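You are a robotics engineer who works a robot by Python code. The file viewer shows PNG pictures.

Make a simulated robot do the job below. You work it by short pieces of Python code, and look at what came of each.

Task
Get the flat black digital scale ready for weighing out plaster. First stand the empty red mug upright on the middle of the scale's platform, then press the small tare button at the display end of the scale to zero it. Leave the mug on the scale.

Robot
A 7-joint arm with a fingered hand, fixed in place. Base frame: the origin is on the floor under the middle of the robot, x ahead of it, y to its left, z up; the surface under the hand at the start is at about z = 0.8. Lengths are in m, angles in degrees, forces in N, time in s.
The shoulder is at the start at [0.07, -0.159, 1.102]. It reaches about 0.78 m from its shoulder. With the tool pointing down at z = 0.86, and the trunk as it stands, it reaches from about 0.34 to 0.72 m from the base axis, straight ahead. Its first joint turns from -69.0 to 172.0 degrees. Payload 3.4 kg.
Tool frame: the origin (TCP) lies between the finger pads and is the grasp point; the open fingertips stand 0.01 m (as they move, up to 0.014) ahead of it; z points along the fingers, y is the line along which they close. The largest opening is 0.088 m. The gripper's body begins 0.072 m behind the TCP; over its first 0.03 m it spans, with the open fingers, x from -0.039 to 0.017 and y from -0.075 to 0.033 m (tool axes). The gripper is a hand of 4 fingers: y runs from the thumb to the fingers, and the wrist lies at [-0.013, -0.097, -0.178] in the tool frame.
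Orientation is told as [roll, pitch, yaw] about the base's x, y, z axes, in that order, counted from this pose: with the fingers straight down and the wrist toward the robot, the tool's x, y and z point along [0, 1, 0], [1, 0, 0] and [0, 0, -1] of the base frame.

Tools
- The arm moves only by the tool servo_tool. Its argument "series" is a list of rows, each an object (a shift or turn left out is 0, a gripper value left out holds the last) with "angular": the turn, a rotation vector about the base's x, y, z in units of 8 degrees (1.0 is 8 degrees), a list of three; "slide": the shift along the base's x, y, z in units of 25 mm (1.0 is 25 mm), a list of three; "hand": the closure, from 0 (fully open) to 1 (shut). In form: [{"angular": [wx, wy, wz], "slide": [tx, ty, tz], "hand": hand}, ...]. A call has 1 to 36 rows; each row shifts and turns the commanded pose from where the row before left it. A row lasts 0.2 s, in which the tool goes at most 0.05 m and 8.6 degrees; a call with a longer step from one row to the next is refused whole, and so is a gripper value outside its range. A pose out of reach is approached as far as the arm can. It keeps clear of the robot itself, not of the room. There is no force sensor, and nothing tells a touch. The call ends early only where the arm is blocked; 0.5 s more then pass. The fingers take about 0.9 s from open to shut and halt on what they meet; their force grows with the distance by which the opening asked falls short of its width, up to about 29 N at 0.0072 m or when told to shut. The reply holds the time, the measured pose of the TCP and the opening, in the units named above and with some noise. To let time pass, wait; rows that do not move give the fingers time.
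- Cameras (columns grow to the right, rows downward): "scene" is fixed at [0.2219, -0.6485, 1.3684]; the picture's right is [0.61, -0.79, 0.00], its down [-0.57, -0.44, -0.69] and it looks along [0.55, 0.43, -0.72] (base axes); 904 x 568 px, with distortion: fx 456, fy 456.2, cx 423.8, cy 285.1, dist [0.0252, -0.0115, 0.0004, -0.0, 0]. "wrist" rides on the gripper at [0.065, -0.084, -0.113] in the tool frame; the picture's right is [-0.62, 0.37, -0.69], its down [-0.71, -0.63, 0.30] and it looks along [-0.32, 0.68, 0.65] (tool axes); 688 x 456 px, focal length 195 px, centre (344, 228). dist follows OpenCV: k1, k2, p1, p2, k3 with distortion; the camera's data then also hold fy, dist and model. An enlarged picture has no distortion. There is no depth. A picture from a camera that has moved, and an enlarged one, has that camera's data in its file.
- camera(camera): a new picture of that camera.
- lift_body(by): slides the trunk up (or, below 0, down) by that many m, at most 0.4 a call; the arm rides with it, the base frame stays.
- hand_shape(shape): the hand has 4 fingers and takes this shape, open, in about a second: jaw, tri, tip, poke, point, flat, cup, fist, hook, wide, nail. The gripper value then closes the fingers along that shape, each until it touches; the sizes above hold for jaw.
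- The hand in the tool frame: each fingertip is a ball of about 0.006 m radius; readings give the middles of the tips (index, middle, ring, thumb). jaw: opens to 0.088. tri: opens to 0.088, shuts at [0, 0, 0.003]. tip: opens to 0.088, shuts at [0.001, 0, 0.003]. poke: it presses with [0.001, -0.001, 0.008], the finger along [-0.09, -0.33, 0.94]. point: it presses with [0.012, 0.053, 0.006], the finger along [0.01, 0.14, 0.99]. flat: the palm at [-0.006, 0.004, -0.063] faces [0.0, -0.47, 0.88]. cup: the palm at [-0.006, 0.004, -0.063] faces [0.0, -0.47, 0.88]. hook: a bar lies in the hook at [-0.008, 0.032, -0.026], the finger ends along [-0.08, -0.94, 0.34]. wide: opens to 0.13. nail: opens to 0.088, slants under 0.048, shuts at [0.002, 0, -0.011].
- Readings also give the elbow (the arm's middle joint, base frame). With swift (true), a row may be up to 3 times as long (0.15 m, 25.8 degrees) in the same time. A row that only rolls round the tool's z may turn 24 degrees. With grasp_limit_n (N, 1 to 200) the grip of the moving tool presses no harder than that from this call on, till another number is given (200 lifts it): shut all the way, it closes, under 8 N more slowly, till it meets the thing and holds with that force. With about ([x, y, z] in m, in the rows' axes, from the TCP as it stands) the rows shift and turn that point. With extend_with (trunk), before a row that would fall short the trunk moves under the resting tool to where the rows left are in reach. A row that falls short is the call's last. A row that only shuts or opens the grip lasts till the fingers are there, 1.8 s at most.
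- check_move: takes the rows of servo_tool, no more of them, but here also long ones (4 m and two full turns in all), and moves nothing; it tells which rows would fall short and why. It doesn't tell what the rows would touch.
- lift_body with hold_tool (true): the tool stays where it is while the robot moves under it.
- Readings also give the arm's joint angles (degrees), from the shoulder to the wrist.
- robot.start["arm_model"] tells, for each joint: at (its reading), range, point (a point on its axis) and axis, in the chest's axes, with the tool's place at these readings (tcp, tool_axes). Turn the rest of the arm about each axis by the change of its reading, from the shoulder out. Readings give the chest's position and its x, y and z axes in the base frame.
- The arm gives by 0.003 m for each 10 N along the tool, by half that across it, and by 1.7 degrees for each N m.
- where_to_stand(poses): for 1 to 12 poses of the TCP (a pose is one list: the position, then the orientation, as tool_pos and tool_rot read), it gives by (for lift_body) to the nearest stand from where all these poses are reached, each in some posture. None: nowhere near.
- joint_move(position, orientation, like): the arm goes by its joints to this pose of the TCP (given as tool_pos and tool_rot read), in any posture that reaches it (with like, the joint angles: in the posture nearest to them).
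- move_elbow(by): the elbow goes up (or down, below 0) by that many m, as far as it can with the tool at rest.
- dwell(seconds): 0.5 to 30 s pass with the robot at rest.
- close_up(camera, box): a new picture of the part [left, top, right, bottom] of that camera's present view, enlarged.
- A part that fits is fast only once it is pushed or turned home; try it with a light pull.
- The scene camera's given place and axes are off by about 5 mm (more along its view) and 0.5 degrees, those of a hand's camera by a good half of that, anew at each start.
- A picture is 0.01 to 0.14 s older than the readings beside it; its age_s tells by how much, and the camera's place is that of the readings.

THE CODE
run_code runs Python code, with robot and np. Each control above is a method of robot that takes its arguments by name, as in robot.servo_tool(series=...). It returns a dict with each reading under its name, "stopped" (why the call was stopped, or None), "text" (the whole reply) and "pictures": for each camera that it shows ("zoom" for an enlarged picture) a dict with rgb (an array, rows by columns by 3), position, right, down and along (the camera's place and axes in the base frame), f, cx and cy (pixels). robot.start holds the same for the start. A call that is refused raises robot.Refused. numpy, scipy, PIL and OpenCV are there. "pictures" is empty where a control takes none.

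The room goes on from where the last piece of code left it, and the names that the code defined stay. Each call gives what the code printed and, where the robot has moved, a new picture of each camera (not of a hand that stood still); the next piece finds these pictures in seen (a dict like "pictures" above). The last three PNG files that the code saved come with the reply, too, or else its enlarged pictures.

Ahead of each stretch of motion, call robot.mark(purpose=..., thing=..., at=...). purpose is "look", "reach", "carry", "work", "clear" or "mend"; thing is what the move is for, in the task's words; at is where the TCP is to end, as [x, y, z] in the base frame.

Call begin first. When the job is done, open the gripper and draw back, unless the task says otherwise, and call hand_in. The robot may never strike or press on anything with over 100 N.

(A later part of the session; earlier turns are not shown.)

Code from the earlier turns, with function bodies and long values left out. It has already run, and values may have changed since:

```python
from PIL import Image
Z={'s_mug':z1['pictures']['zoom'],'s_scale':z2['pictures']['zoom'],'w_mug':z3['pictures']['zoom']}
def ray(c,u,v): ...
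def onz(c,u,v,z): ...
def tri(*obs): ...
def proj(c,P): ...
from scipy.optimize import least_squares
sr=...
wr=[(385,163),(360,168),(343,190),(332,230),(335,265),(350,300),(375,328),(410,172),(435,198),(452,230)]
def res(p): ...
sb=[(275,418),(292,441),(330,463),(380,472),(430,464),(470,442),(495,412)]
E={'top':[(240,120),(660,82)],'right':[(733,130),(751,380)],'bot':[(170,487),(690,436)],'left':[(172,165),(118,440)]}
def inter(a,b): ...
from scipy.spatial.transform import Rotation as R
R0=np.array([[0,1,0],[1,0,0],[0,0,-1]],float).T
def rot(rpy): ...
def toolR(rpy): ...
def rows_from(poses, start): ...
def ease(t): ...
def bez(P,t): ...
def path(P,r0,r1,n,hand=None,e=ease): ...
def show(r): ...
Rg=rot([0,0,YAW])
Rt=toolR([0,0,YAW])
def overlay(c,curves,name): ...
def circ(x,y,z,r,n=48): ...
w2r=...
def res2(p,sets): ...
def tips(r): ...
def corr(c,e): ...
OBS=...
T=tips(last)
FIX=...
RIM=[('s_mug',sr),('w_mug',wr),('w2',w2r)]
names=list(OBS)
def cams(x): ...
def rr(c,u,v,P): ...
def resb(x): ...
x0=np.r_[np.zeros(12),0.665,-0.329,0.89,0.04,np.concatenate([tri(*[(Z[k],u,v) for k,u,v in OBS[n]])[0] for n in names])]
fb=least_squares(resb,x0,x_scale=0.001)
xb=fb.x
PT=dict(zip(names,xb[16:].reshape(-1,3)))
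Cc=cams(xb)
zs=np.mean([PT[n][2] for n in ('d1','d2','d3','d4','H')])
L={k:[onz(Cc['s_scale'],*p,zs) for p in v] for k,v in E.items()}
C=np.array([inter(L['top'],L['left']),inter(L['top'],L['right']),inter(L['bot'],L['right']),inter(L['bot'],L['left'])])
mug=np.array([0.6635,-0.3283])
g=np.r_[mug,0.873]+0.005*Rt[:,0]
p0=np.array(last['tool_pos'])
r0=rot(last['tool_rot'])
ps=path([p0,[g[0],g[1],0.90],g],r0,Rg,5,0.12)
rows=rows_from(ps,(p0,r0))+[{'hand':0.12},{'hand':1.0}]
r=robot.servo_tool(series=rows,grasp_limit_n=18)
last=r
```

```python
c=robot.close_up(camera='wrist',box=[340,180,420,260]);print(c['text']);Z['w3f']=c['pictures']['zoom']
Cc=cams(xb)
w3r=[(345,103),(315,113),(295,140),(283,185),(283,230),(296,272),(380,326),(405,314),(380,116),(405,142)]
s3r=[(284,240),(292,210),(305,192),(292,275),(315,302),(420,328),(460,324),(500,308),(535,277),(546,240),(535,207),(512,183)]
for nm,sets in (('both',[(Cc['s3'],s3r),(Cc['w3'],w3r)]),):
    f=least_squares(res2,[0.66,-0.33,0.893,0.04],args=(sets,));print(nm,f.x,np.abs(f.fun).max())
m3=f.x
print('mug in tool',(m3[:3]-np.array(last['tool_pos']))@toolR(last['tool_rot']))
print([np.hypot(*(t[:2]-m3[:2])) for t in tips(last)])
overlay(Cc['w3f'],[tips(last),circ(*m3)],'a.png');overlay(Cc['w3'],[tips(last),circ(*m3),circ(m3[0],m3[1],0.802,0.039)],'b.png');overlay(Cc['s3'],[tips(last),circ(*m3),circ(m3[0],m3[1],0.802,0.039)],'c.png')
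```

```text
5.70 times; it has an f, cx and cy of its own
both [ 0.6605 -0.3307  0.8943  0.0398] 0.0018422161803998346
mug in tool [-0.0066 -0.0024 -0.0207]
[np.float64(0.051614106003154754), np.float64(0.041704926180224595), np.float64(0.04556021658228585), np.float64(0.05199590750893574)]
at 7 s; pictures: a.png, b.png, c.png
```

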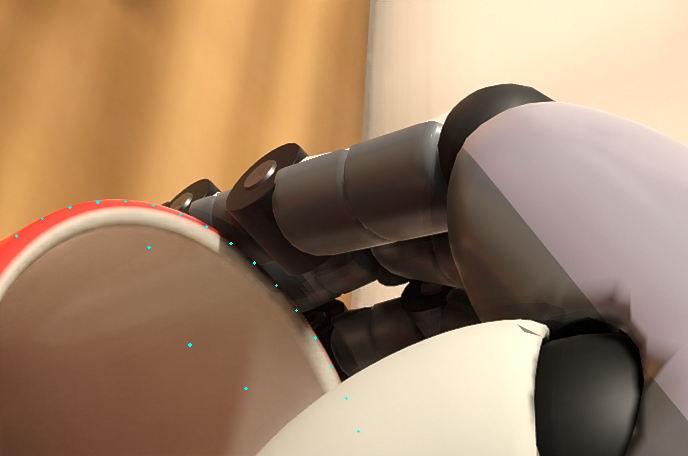

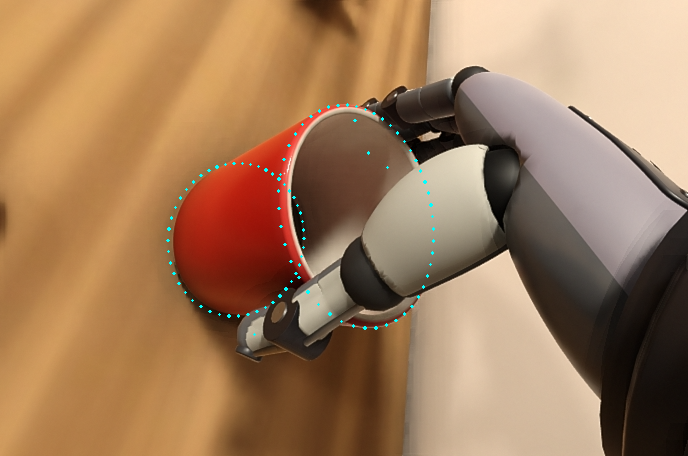

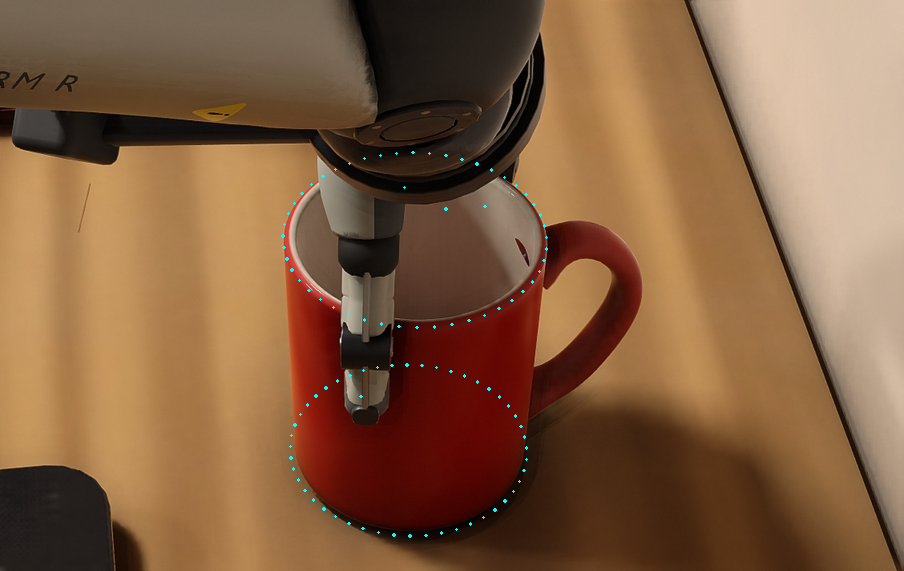

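```python
grasp_pose=last
SC=np.array([0.4486,-0.2486])+0.003*np.array([0.707,-0.707])
off=np.array(last['tool_pos'])[:2]-m3[:2]
place=np.r_[SC+off,last['tool_pos'][2]+0.018]
robot.mark(purpose='carry',thing='red mug',at=[float(v) for v in place])
p0=np.array(last['tool_pos']);r0=rot(last['tool_rot'])
rows=rows_from(path([p0,p0+[0,0,0.03],p0+[-0.012,0.004,0.045]],r0,r0,5,1.0),(p0,r0))
r=robot.servo_tool(series=rows);show(r);last=r
Z['w4']=robot.close_up(camera='wrist',box=[230,160,450,400])['pictures']['zoom']
Z['s4']=robot.close_up(camera='scene',box=[380,185,500,305])['pictures']['zoom']
Cc=cams(xb)
mt=(m3[:3]-np.array(grasp_pose['tool_pos']))@toolR(grasp_pose['tool_rot'])
m4=np.array(last['tool_pos'])+toolR(last['tool_rot'])@mt
for k in ('w4','s4'): overlay(Cc[k],[circ(*m4,0.04),circ(m4[0],m4[1],m4[2]-0.092,0.039)],k+'.png')
```

```text
t: 8.9
tool_pos: [0.6472, -0.3193, 0.9167]
tool_rot: [0.0, 0.0, 27.0]
finger_gap: 0.0735
shape: wide
fingertips: [[0.0049, 0.0459, 0.0024], [-0.0096, 0.0399, 0.0042], [-0.023, 0.0384, -0.0003], [-0.0003, -0.0463, 0.0005]]
joint angles: [118.3, 23.7, -5.3, 51.8, 32.3, -44.3, -71.3]
elbow: [0.3068, -0.2748, 1.1965]
joints allow a turn about the tool's z of: [120.0, -20.0]
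trunk travel left (down, up): [-0.725, 0.115]
chest position: [0.0016, -0.0026, 1.1025]
chest axes: [[1.0, 0.0, -0.0015], [0.0, 1.0, 0.0017], [0.0015, -0.0017, 1.0]]
at 9 s; pictures: scene, wrist, w4.png, s4.png
```

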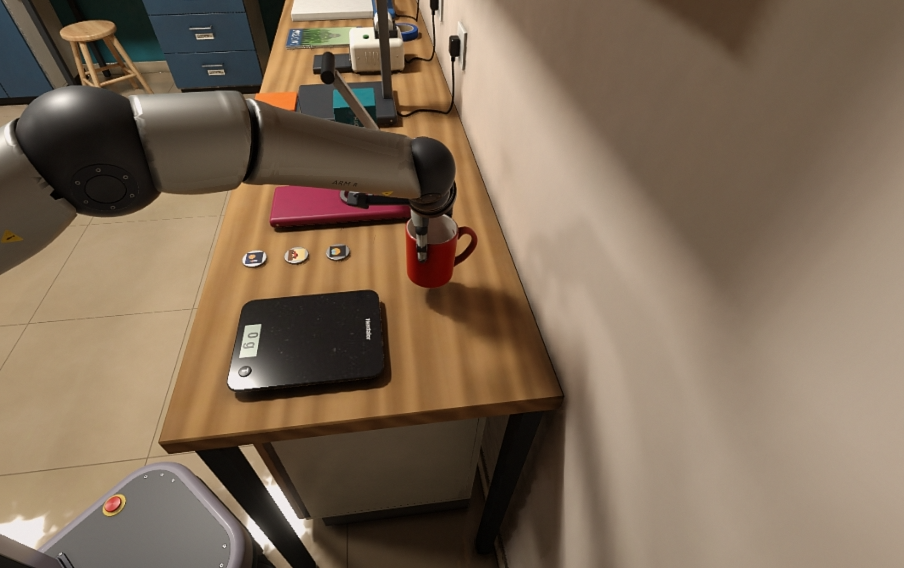

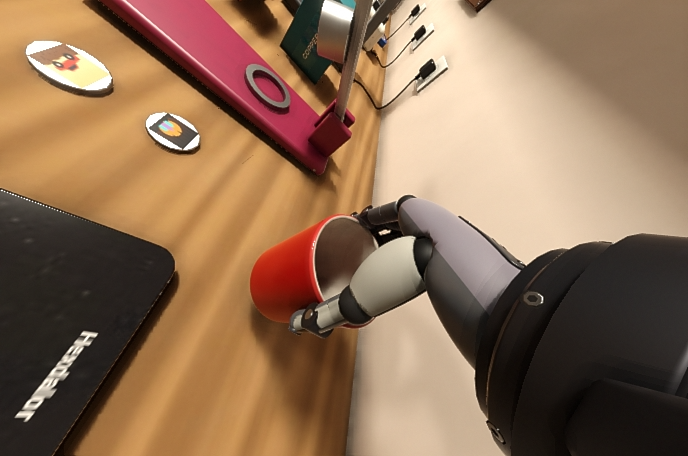

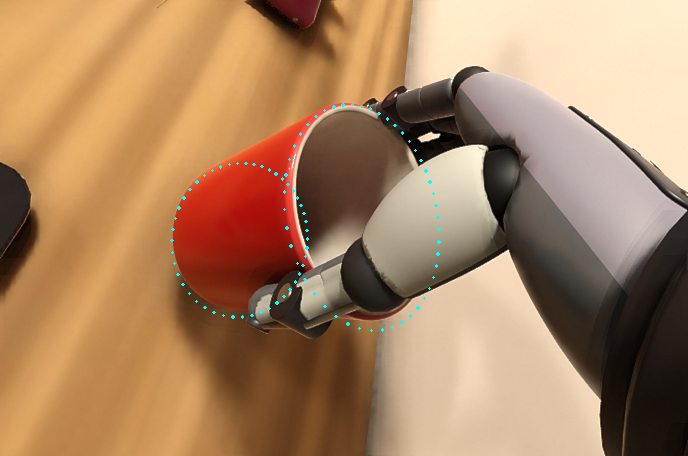

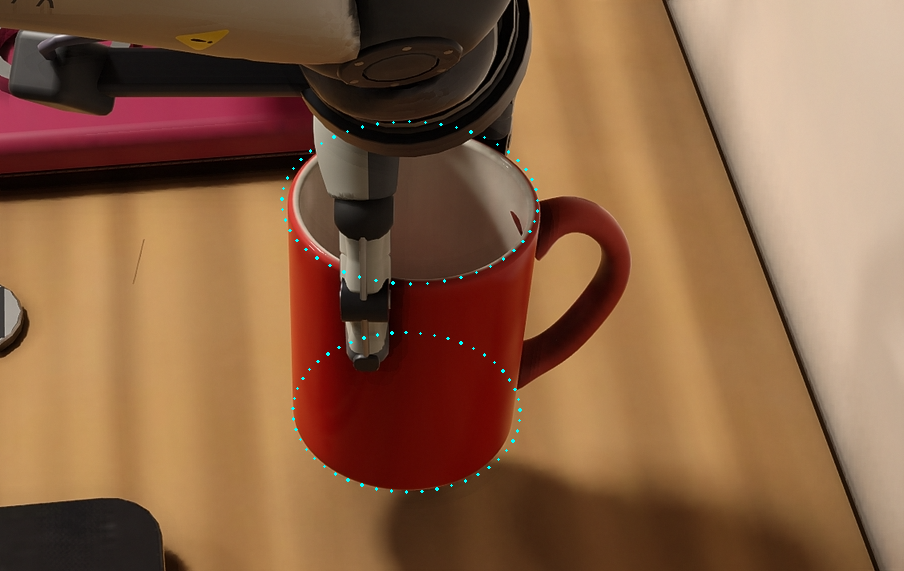

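```python
B=PT['T']
st=(last['tool_pos'],rot(last['tool_rot']))
def leanrot(yaw,lean): return R.from_euler('z',yaw,degrees=True)*R.from_euler('y',-lean,degrees=True)
for yaw,lean in ((27,0),(27,10),(27,18),(10,0),(0,0),(45,0),(45,10),(60,0),(60,10)):
    Rb=leanrot(yaw,lean)
    ps=[([0.448,-0.244,0.92],Rg,None),([0.448,-0.244,0.891],Rg,None),([0.44,-0.244,0.935],Rg,None),([B[0],B[1],0.935],Rb,None),([B[0],B[1],0.87],Rb,None),([B[0],B[1],0.822],Rb,None)]
    print(yaw,lean,(Rb.as_matrix()@R0)[:,2],robot.check_move(series=rows_from(ps,st))['text'].split('\n')[0])
```

```text
27 0 [ 0.  0. -1.] every row is in reach
27 10 [ 0.1547  0.0788 -0.9848] would fall short: row 4, 5 (row 4: joint 1, 4 at its end (1 is at the shoulder); short by 0.013 m and 1.0 degrees; another posture of the arm reaches the last pose; with extend_with the robot looks for a place from which the rows are in reach)
27 18 [ 0.2753  0.1403 -0.9511] would fall short: row 4, 5 (row 4: joint 4 at its end (1 is at the shoulder); short by 0.02 m and 4.0 degrees; another posture of the arm reaches the last pose; with extend_with the robot looks for a place from which the rows are in reach)
10 0 [ 0.  0. -1.] would fall short: row 4, 5, 6 (row 4: joint 1, 4 at its end (1 is at the shoulder); short by 0.019 m and 3.0 degrees; another posture of the arm reaches the last pose; with extend_with the robot looks for a place from which the rows are in reach)
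0 0 [ 0.  0. -1.] would fall short: row 4, 5, 6 (row 4: joint 1, 4 at its end (1 is at the shoulder); short by 0.026 m and 8.0 degrees; the last pose is in reach with the trunk moved by 0.05 m; with extend_with the robot looks for a place from which the rows are in reach)
45 0 [ 0.  0. -1.] every row is in reach
45 10 [ 0.1228  0.1228 -0.9848] every row is in reach
60 0 [ 0.  0. -1.] every row is in reach
60 10 [ 0.0868  0.1504 -0.9848] every row is in reach
at 9 s; pictures: scene, wrist
```

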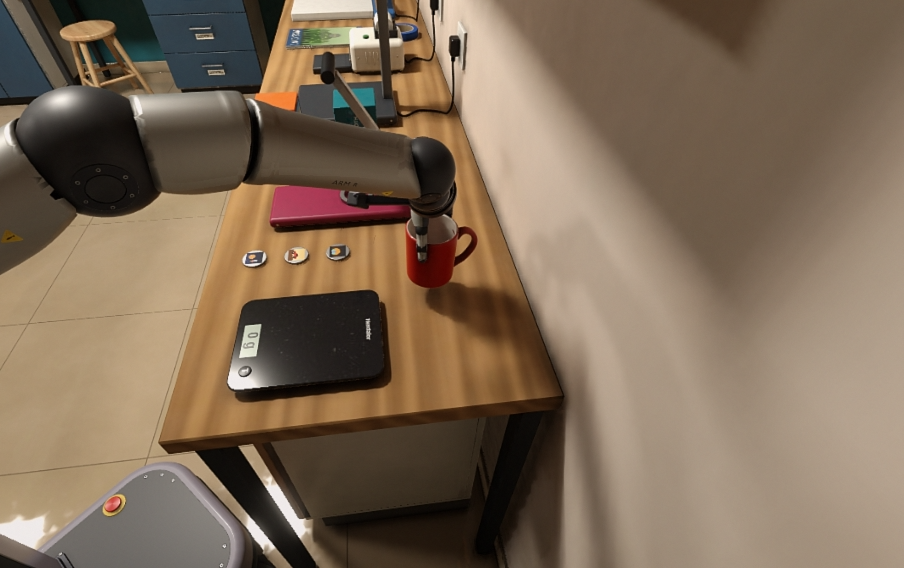

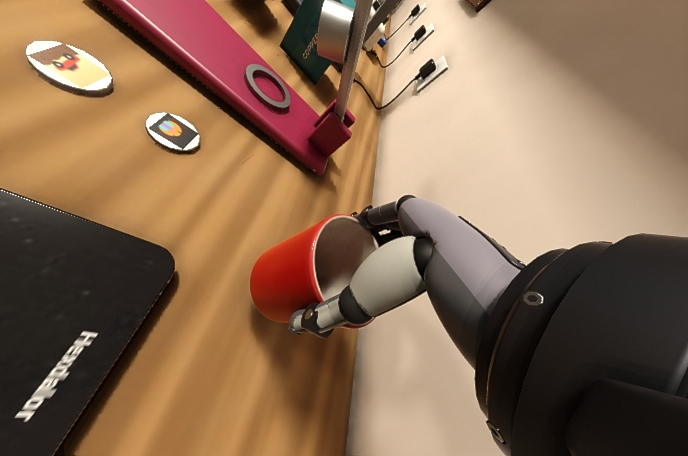

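```python
mt=np.array([-0.0066,-0.001,-0.0205])
place=np.r_[SC-(Rt@mt)[:2],0.8915]
robot.mark(purpose='carry',thing='red mug',at=[float(v) for v in place])
p0=np.array(last['tool_pos']);r0=rot(last['tool_rot'])
# arc over, then a slow vertical end
P=[p0,p0+[-0.07,0.026,0.012],[place[0],place[1],0.935],[place[0],place[1],0.925],[place[0],place[1],0.8975]]
ps=path(P,r0,r0,13,1.0)
ps=ps[:-1]+[(place+[0,0,0.0055],r0,1.0),(place+[0,0,0.003],r0,1.0),(place+[0,0,0.001],r0,1.0),(place,r0,1.0)]
print(np.array([p[0] for p in ps]))
rows=rows_from(ps,(p0,r0));print(max(np.linalg.norm(x['slide']) for x in rows)*0.025)
r=robot.servo_tool(series=rows);show(r);last=r
Z['w5']=robot.close_up(camera='wrist',box=[130,140,450,430])['pictures']['zoom']
Z['s5']=robot.close_up(camera='scene',box=[215,270,405,410])['pictures']['zoom']
```

```text
[[ 0.6424 -0.3175  0.9175]
 [ 0.6281 -0.3122  0.9196]
 [ 0.6047 -0.3034  0.9225]
 [ 0.5739 -0.2918  0.9253]
 [ 0.5397 -0.2789  0.9274]
 [ 0.5073 -0.2666  0.9279]
 [ 0.4811 -0.2567  0.9264]
 [ 0.4634 -0.25    0.9226]
 [ 0.4537 -0.2463  0.9171]
 [ 0.4498 -0.2448  0.9105]
 [ 0.4487 -0.2444  0.9041]
 [ 0.4486 -0.2444  0.8993]
 [ 0.4486 -0.2444  0.897 ]
 [ 0.4486 -0.2444  0.8945]
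 [ 0.4486 -0.2444  0.8925]
 [ 0.4486 -0.2444  0.8915]]
0.03659567156161771
t: 12.5
tool_pos: [0.4466, -0.2442, 0.8942]
tool_rot: [0.0, 0.0, 27.0]
finger_gap: 0.071
shape: wide
fingertips: [[0.0053, 0.0428, 0.0043], [-0.0094, 0.0408, 0.0039], [-0.023, 0.0384, -0.0003], [-0.0004, -0.045, 0.0004]]
joint angles: [158.3, 37.7, -11.6, 121.5, 26.4, -5.7, -85.9]
elbow: [0.1789, -0.3351, 1.2944]
joints allow a turn about the tool's z of: [360.0, -180.0]
trunk travel left (down, up): [-0.725, 0.115]
chest position: [0.0003, -0.001, 1.1002]
chest axes: [[1.0, 0.0, -0.0001], [0.0, 1.0, 0.0012], [0.0001, -0.0012, 1.0]]
at 13 s; pictures: scene, wrist, 043_zoom.png, 044_zoom.png
```

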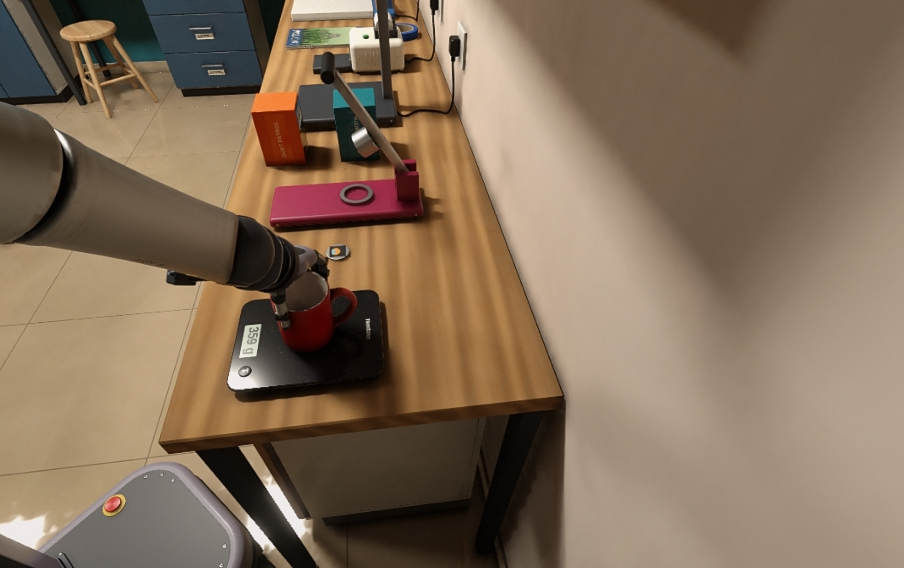

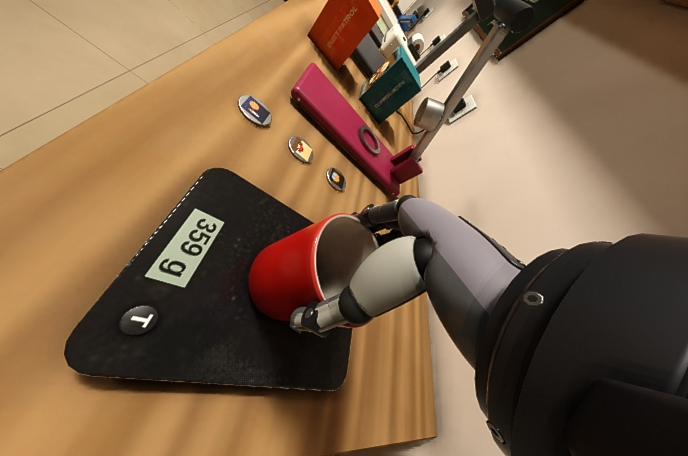

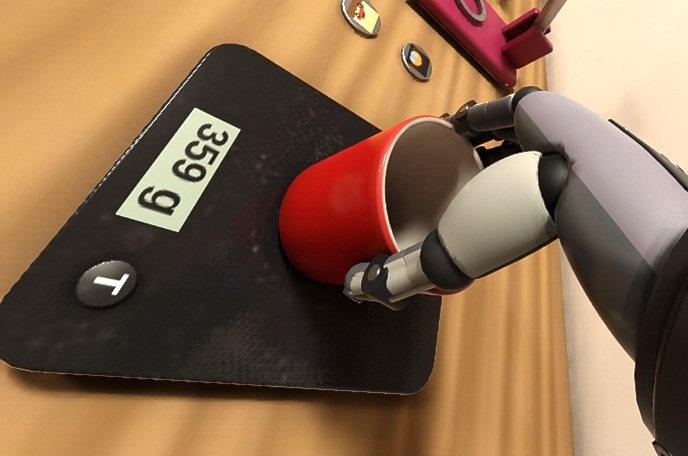

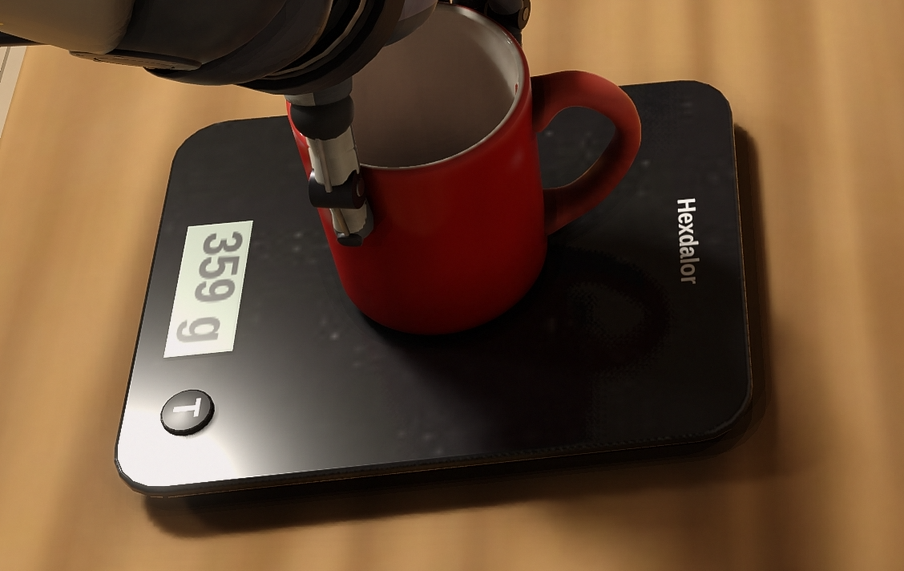

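```python
Z['w5b']=robot.close_up(camera='wrist',box=[100,290,180,350])['pictures']['zoom']
Z['s5b']=robot.close_up(camera='scene',box=[222,350,272,392])['pictures']['zoom']
Cc=cams(xb)
sb5=[(345,290),(362,311),(395,328),(435,334),(480,326),(520,302),(543,268)]
P=np.array([onz(Cc['s5'],u,v,zs+0.003) for u,v in sb5])
print('base',least_squares(lambda p:np.hypot(P[:,0]-p[0],P[:,1]-p[1])-p[2],[0.45,-0.25,0.04]).x,'scale centre',C.mean(0))
print('by hand',np.array(last['tool_pos'])+toolR(last['tool_rot'])@mt)
print('T',tri((Cc['s5'],187,409),(Cc['w5'],110,284),(Cc['w_scale'],187,396)))
for nm,a,b in (('d1',(188,226),(195,108)),('d2',(253,220),(241,130)),('d3',(233,351),(178,233)),('d4',(164,358),(116,214))): print(nm,tri((Cc['s5'],*a),(Cc['w5'],*b)),PT[nm])
for k in ('w5b','s5b'): overlay(Cc[k],[circ(B[0],B[1],B[2],0.011,24),B],k+'.png')
```

```text
base [ 0.4523 -0.2451  0.0383] scale centre [ 0.4486 -0.2486  0.8174]
by hand [ 0.4487 -0.2505  0.9147]
T (array([ 0.3497, -0.2256,  0.8191]), [0.00027028719901849924, 0.0006972722598655336, 0.0005424029981526311])
d1 (array([ 0.401 , -0.157 ,  0.8171]), [0.0001910805660782849, 0.00019108056607819557]) [ 0.4014 -0.1569  0.8169]
d2 (array([ 0.418 , -0.1741,  0.8172]), [5.1925203500038606e-05, 5.192520349997801e-05]) [ 0.418  -0.1742  0.8174]
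d3 (array([ 0.3753, -0.2169,  0.8173]), [0.00025455550205338043, 0.00025455550205341594]) [ 0.3755 -0.2169  0.8174]
d4 (array([ 0.3586, -0.1993,  0.8165]), [0.00018481660816916387, 0.00018481660816907876]) [ 0.3586 -0.1997  0.817 ]
at 13 s; pictures: w5b.png, s5b.png
```

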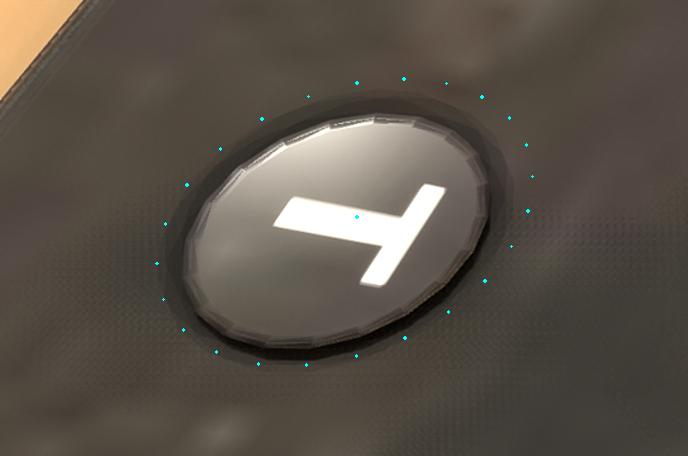

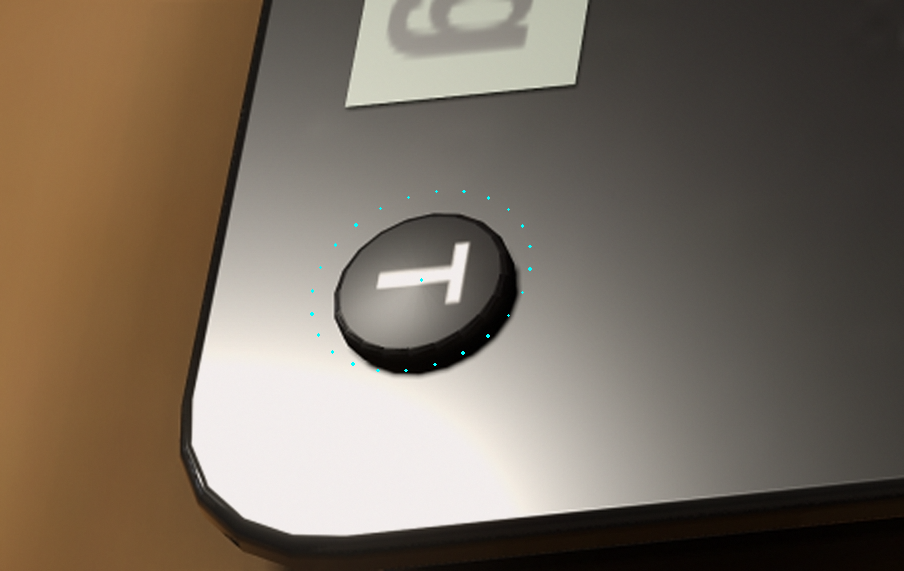

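```python
B=np.array([0.3497,-0.2256,0.820])
Rb=rot([0,0,60]);Rbt=toolR([0,0,60])
p0=np.array(last['tool_pos']);r0=rot(last['tool_rot'])
up=p0+[0,0,0.034]
hov=np.r_[B[:2]-(Rbt@np.array([0.001,-0.001,0.008]))[:2],0.875]
ps1=[(p0+[0,0,0.006],r0,0.1),(p0+[0,0,0.018],r0,0.1),(p0+[-0.001,0,0.032],r0,0.1)]
q=ps1[-1][0]
ts=[0.1,0.22,0.36,0.5,0.63,0.75,0.86,0.95,1.0]
P=[q,q+[-0.01,0.002,0.035],[hov[0],hov[1],0.965],hov]
dv=(Rb*r0.inv()).as_rotvec()
ps2=[(bez(P,t),R.from_rotvec(dv*ease(min(1,t/0.9)))*r0,0.1) for t in ts]
# clearance of the fingertips and palm edge from the mug on the way
tl=np.array([[0.005,0.066,-0.008],[-0.009,0.066,-0.008],[-0.023,0.066,-0.01],[0,-0.066,-0.008],[-0.039,0.03,-0.05],[-0.039,-0.03,-0.07]])
for p,rq,h in ps1+ps2:
    Q=p+tl@(rq.as_matrix()@R0).T
    d=np.hypot(np.maximum(np.hypot(Q[:,0]-0.450,Q[:,1]+0.249)-0.04,0),np.maximum(Q[:,2]-0.914,0))
    print(p,round(np.degrees(rq.as_rotvec()[2]),1),d.round(3))
rows=rows_from(ps1+ps2,(p0,r0))
print(robot.check_move(series=rows)['text'],max(np.linalg.norm(x['angular']) for x in rows)*8)
```

```text
[ 0.4466 -0.2442  0.9002] 27.0 [0.026 0.025 0.027 0.027 0.036 0.056]
[ 0.4466 -0.2442  0.9122] 27.0 [0.027 0.026 0.029 0.028 0.048 0.068]
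[ 0.4456 -0.2442  0.9262] 27.0 [0.032 0.032 0.034 0.035 0.062 0.082]
[ 0.4405 -0.2432  0.9357] 28.1 [0.037 0.036 0.039 0.044 0.072 0.092]
[ 0.4299 -0.241   0.9441] 32.0 [0.042 0.041 0.042 0.056 0.08  0.1  ]
[ 0.4132 -0.2377  0.9489] 38.6 [0.046 0.044 0.045 0.068 0.085 0.106]
[ 0.3946 -0.234   0.9475] 46.2 [0.05  0.045 0.044 0.078 0.083 0.105]
[ 0.3777 -0.2306  0.9395] 52.9 [0.054 0.045 0.04  0.084 0.076 0.099]
[ 0.3644 -0.2279  0.9259] 57.6 [0.06  0.048 0.038 0.088 0.062 0.088]
[ 0.3556 -0.2261  0.9075] 59.8 [0.065 0.052 0.04  0.092 0.046 0.075]
[ 0.3517 -0.2254  0.8878] 60.0 [0.069 0.056 0.043 0.096 0.03  0.061]
[ 0.3511 -0.2252  0.875 ] 60.0 [0.069 0.056 0.043 0.096 0.022 0.053]
every row is in reach
fingertips at the last pose, as now bent (base frame): [[0.371, -0.187, 0.87], [0.381, -0.196, 0.87], [0.393, -0.204, 0.874], [0.331, -0.265, 0.872]] 7.622683127572011
at 13 s; pictures: scene, wrist
```

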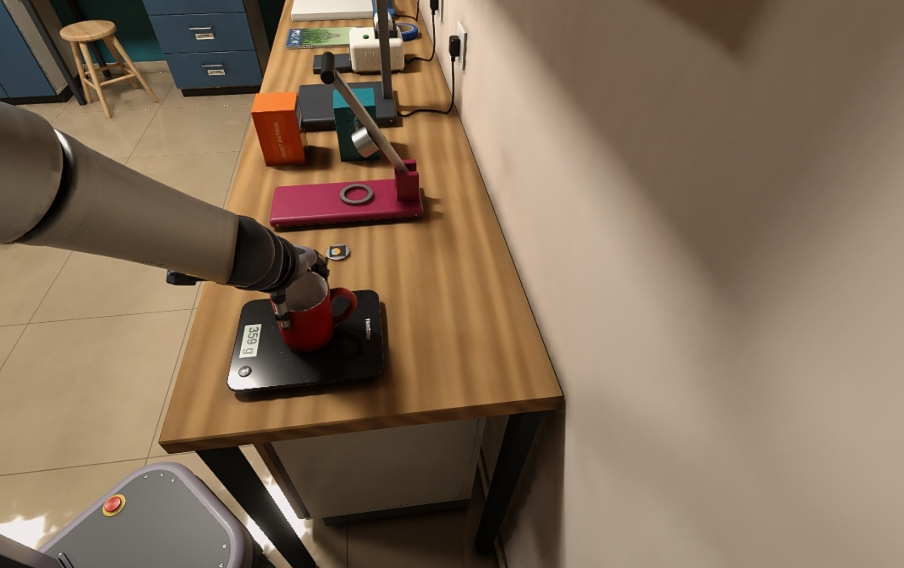

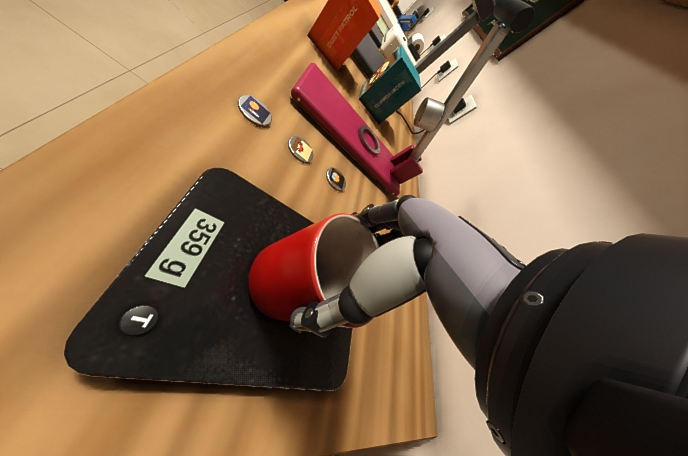

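```python
robot.mark(purpose='clear',thing='red mug',at=[float(v) for v in q])
r=robot.servo_tool(series=[{'hand':0.1}]);show(r)
assert r['finger_gap']>0.10
p0=np.array(r['tool_pos']);r0=rot(r['tool_rot'])
robot.mark(purpose='reach',thing='tare button',at=[float(v) for v in hov])
r=robot.servo_tool(series=rows_from(ps1+ps2,(p0,r0)));show(r)
assert not r['stopped']
r=robot.hand_shape(shape='poke');show(r);last=r
Z['w6']=robot.close_up(camera='wrist',box=[190,190,430,400])['pictures']['zoom']
Z['s6']=robot.close_up(camera='scene',box=[185,260,405,410])['pictures']['zoom']
```

```text
t: 14.1
tool_pos: [0.4494, -0.2458, 0.8932]
tool_rot: [0.0, 0.0, 27.0]
finger_gap: 0.1184
shape: wide
fingertips: [[0.0051, 0.0642, -0.0071], [-0.0086, 0.0644, -0.006], [-0.0232, 0.0646, -0.0088], [0.0, -0.0663, -0.0086]]
joint angles: [158.1, 38.0, -11.6, 121.4, 26.2, -5.6, -86.0]
elbow: [0.1762, -0.3356, 1.2944]
joints allow a turn about the tool's z of: [360.0, -180.0]
trunk travel left (down, up): [-0.725, 0.115]
chest position: [0.0006, -0.0013, 1.1002]
chest axes: [[1.0, 0.0, -0.0003], [0.0, 1.0, 0.0015], [0.0003, -0.0015, 1.0]]
t: 17.5
tool_pos: [0.3509, -0.2232, 0.8748]
tool_rot: [-0.1, -0.2, 59.9]
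finger_gap: 0.1184
shape: wide
fingertips: [[0.0051, 0.0642, -0.0071], [-0.0086, 0.0644, -0.006], [-0.0232, 0.0646, -0.0088], [0.0, -0.0663, -0.0086]]
joint angles: [162.9, 36.4, -24.1, 130.7, 34.6, -24.2, -128.6]
elbow: [0.1577, -0.3331, 1.3036]
joints allow a turn about the tool's z of: [20.0, -170.0]
trunk travel left (down, up): [-0.725, 0.115]
chest position: [0.0009, -0.0015, 1.102]
chest axes: [[1.0, 0.0, -0.0002], [0.0, 1.0, 0.0015], [0.0002, -0.0015, 1.0]]
t: 19.1
tool_pos: [0.35, -0.2246, 0.8751]
tool_rot: [-0.1, -0.2, 59.9]
finger_gap: 0.0
shape: poke
fingertips: [[0.0012, 0.0053, 0.0041], [-0.0079, -0.0023, -0.0356], [-0.0224, -0.0047, -0.0407], [0.0091, 0.0009, -0.0318]]
joint angles: [162.9, 36.5, -24.2, 130.6, 34.6, -24.3, -128.7]
elbow: [0.1584, -0.3349, 1.3011]
trunk travel left (down, up): [-0.725, 0.115]
chest position: [0.0009, -0.0015, 1.102]
chest axes: [[1.0, 0.0, -0.0002], [0.0, 1.0, 0.0015], [0.0002, -0.0015, 1.0]]
at 19 s; pictures: scene, wrist, 053_zoom.png, 054_zoom.png
```

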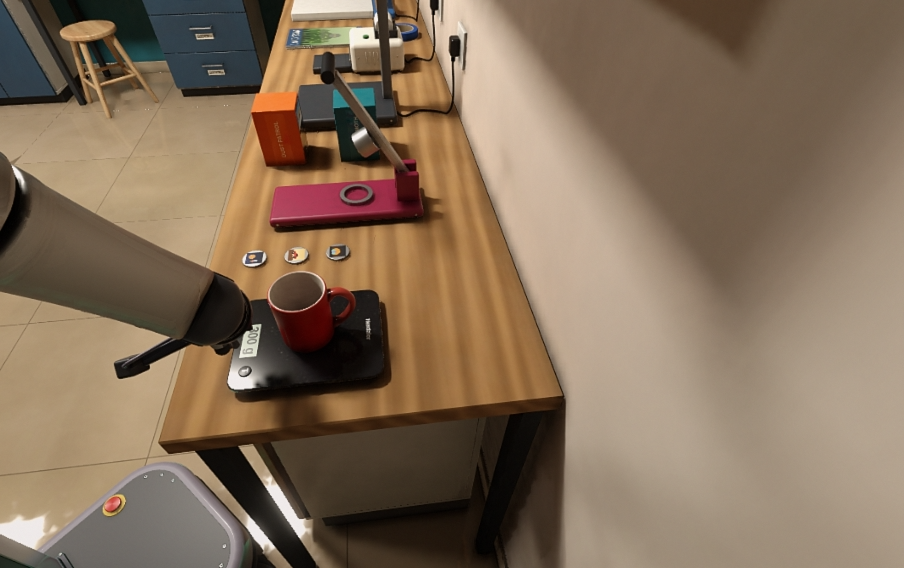

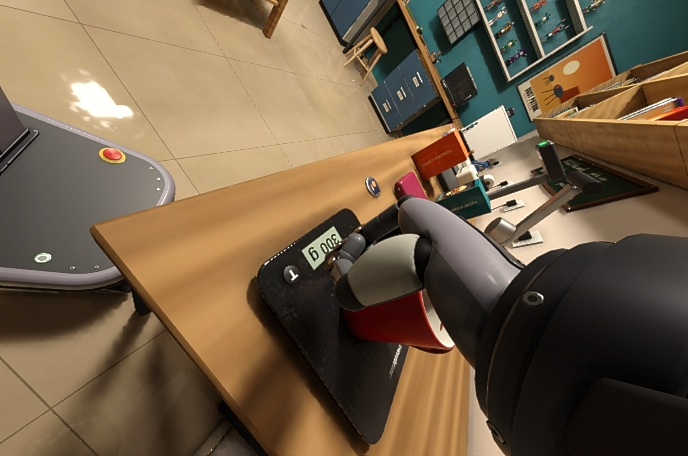

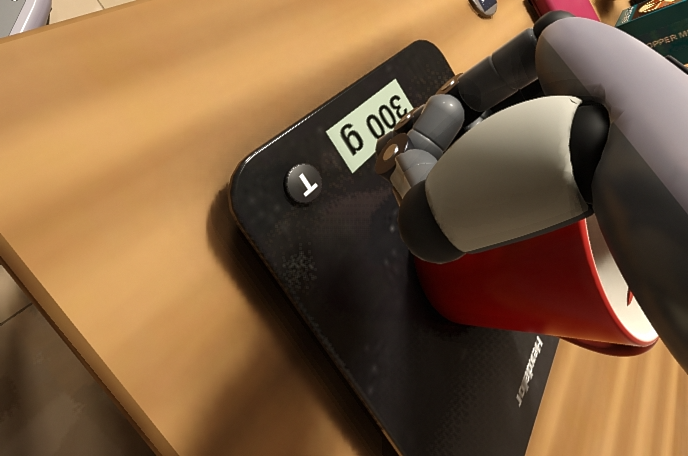

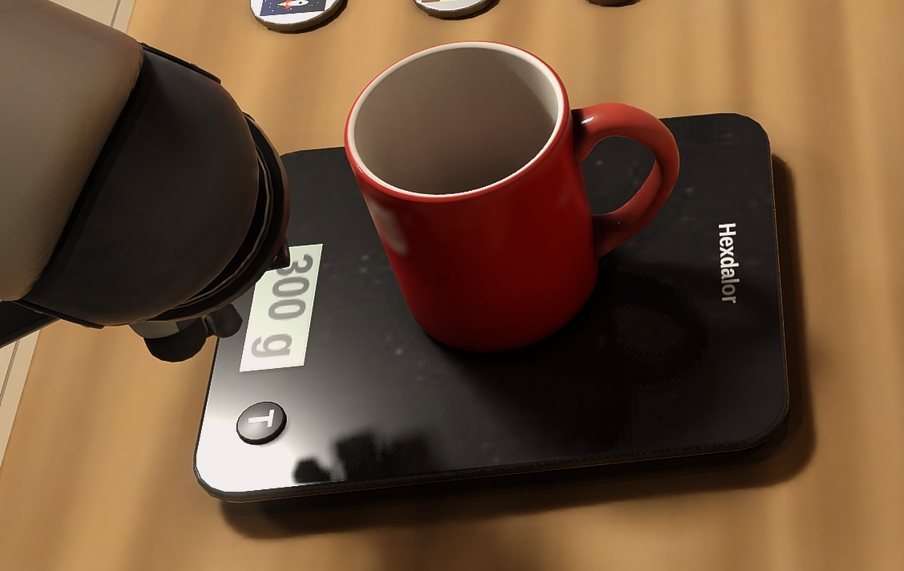

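```python
Z['w6b']=robot.close_up(camera='wrist',box=[270,220,390,310])['pictures']['zoom']
Z['s6b']=robot.close_up(camera='scene',box=[195,320,285,390])['pictures']['zoom']
Cc=cams(xb)
tp=tips(last)[0];print(tp, onz(Cc['w6'],302,184,0.820))
for k in ('w6b','s6b'): overlay(Cc[k],[circ(B[0],B[1],B[2],0.0085,16),B,tp],k+'.png')
s6r=[(345,138),(355,97),(390,63),(430,46),(475,40),(520,50),(555,76),(571,115),(560,155),(530,185),(490,202),(445,207),(400,200),(362,175)]
for z in (0.909,0.912,0.915): print(z,least_squares(lambda p:res2([p[0],p[1],z,p[2]],[(Cc['s6'],s6r)]),[0.45,-0.25,0.04]).x)
```

```text
[ 0.3516 -0.2194  0.871 ] [ 0.3469 -0.2243  0.82  ]
0.909 [ 0.4516 -0.2454  0.041 ]
0.912 [ 0.4501 -0.248   0.0408]
0.915 [ 0.4486 -0.2506  0.0405]
at 19 s; pictures: w6b.png, s6b.png
```

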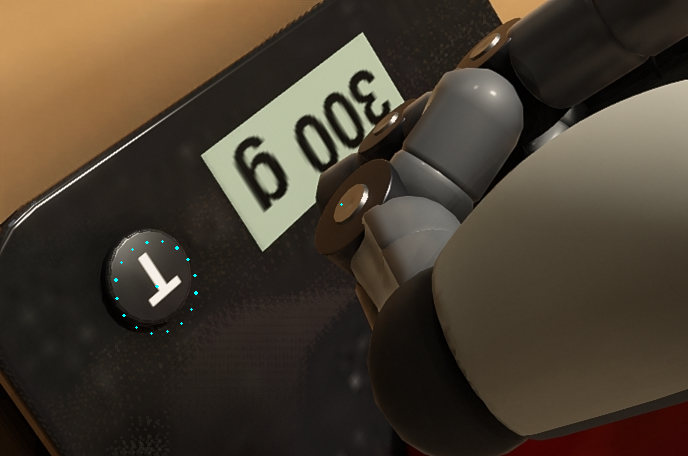

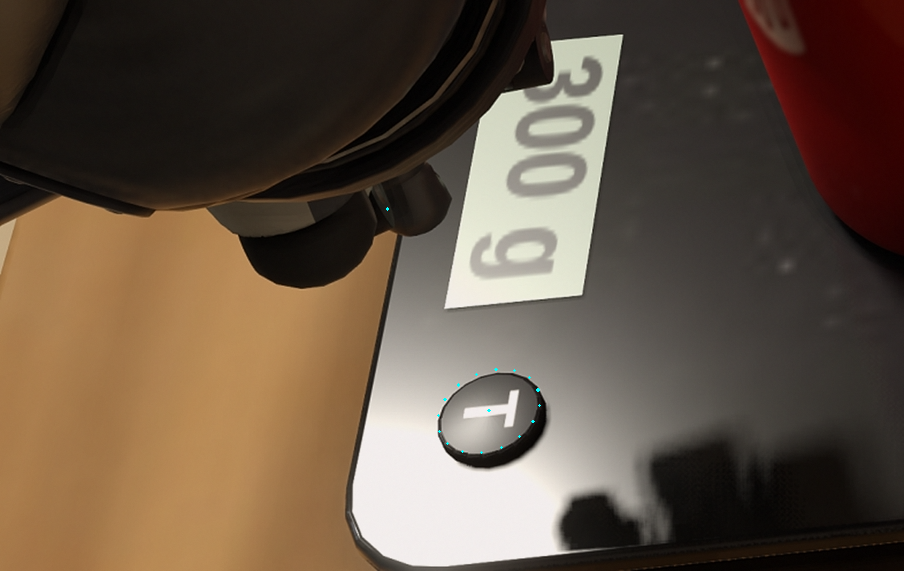

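```python
Bm=np.array([0.3485,-0.2252,0.820])
tcp_xy=Bm[:2]-(Rbt@np.array([0.001,0.004,0]))[:2]
robot.mark(purpose='reach',thing='tare button',at=[float(tcp_xy[0]),float(tcp_xy[1]),0.835])
p0=np.array([0.3504,-0.2241,0.875]);r0=rot(last['tool_rot'])
rows=rows_from(path([p0,np.r_[tcp_xy,0.85],np.r_[tcp_xy,0.835]],r0,r0,4),(p0,r0))
r=robot.servo_tool(series=rows);show(r);last=r
Z['w7']=robot.close_up(camera='wrist',box=[270,220,390,310])['pictures']['zoom']
Z['s7']=robot.close_up(camera='scene',box=[195,320,285,390])['pictures']['zoom']
Cc=cams(xb);tp=tips(last)[0];print(tp)
for k in ('w7','s7'): overlay(Cc[k],[circ(B[0],B[1],B[2],0.0085,16),B,tp],k+'.png')
```

```text
t: 20.5
tool_pos: [0.3481, -0.2312, 0.8354]
tool_rot: [-0.1, -0.2, 59.9]
finger_gap: 0.0
shape: poke
fingertips: [[0.0018, 0.0006, 0.003], [-0.0073, -0.0027, -0.0389], [-0.021, -0.0064, -0.0466], [0.0052, -0.0012, -0.035]]
joint angles: [156.8, 44.4, -22.6, 128.2, 32.5, -19.1, -132.5]
elbow: [0.1708, -0.3615, 1.2692]
joints allow a turn about the tool's z of: [20.0, -170.0]
trunk travel left (down, up): [-0.725, 0.115]
chest position: [0.0009, -0.0016, 1.1021]
chest axes: [[1.0, 0.0, -0.0002], [0.0, 1.0, 0.0015], [0.0002, -0.0015, 1.0]]
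[ 0.3469 -0.2298  0.8324]
at 20 s; pictures: scene, wrist, w7.png, s7.png
```

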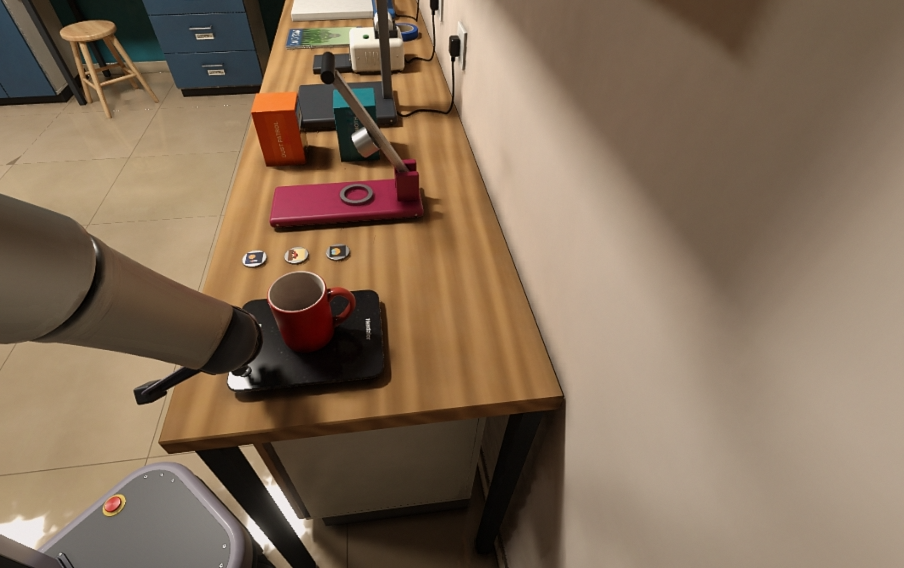

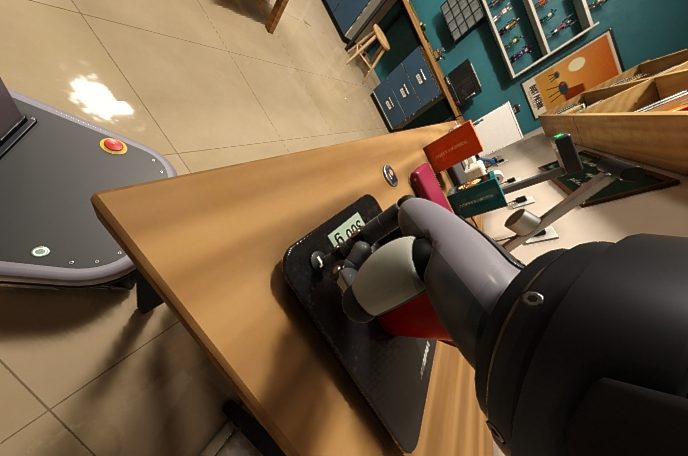

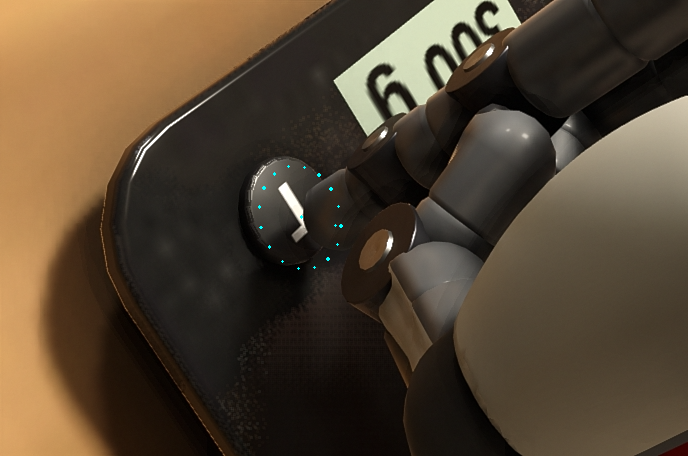

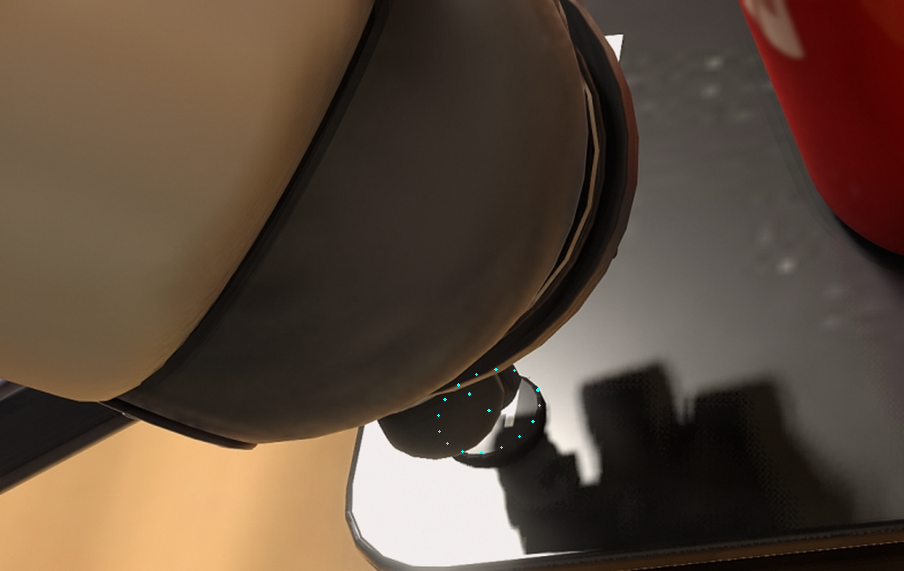

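```python
p0=np.array(last['tool_pos'])
robot.mark(purpose='work',thing='tare button',at=[float(v) for v in p0+[0.001,0.0042,-0.0105]])
ds=[(0.001,0.0036,-0.0025),(0,0.0006,-0.003),(0,0,-0.003),(0,0,-0.002)]
r=robot.servo_tool(series=[{'slide':[v/0.025 for v in d]} for d in ds]);show(r);last=r
Z['w8']=robot.close_up(camera='wrist',box=[280,195,400,295])['pictures']['zoom']
print(tips(last)[0])
```

```text
t: 21.7
tool_pos: [0.3481, -0.2238, 0.8276]
tool_rot: [-0.2, -0.3, 59.9]
finger_gap: 0.0
shape: poke
fingertips: [[0.0021, 0.0002, 0.0018], [-0.0073, -0.0027, -0.0389], [-0.021, -0.0064, -0.0466], [0.0052, -0.0012, -0.035]]
joint angles: [154.6, 46.2, -20.5, 127.9, 32.2, -17.2, -132.8]
elbow: [0.1725, -0.3671, 1.2587]
joints allow a turn about the tool's z of: [20.0, -170.0]
trunk travel left (down, up): [-0.725, 0.115]
chest position: [-0.0005, -0.0014, 1.103]
chest axes: [[1.0, 0.0001, 0.0004], [-0.0001, 1.0, 0.0009], [-0.0004, -0.0009, 1.0]]
[ 0.3464 -0.2226  0.8258]
at 22 s; pictures: scene, wrist, 063_zoom.png
```

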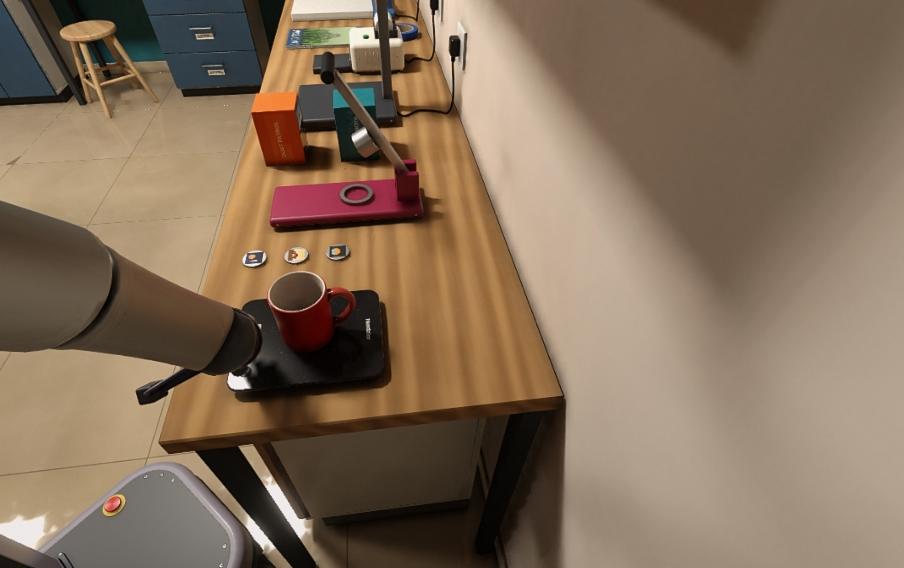

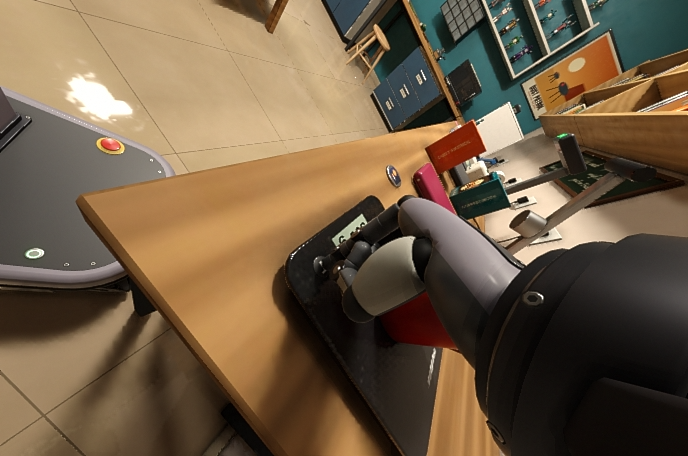

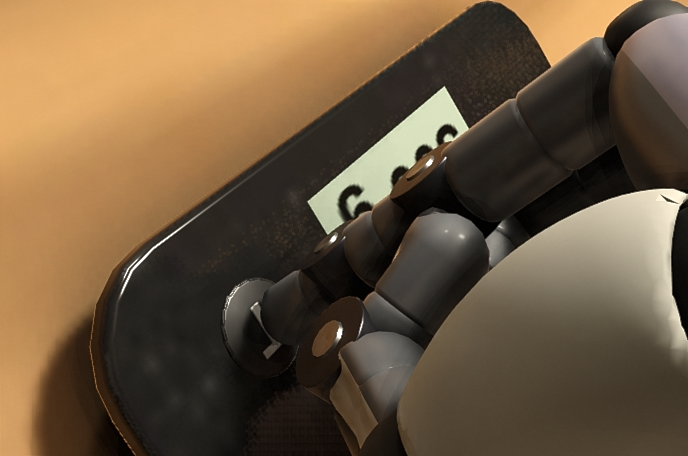

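```python
a=robot.close_up(camera='wrist',box=[300,235,350,285])['pictures']['zoom']
b=robot.close_up(camera='scene',box=[222,350,272,392])['pictures']['zoom']
Image.fromarray(a['rgb']).save('a.png');Image.fromarray(b['rgb']).save('b.png');Image.fromarray(Z['s5b']['rgb']).save('c.png')
```

```text
at 22 s; pictures: a.png, b.png, c.png
```

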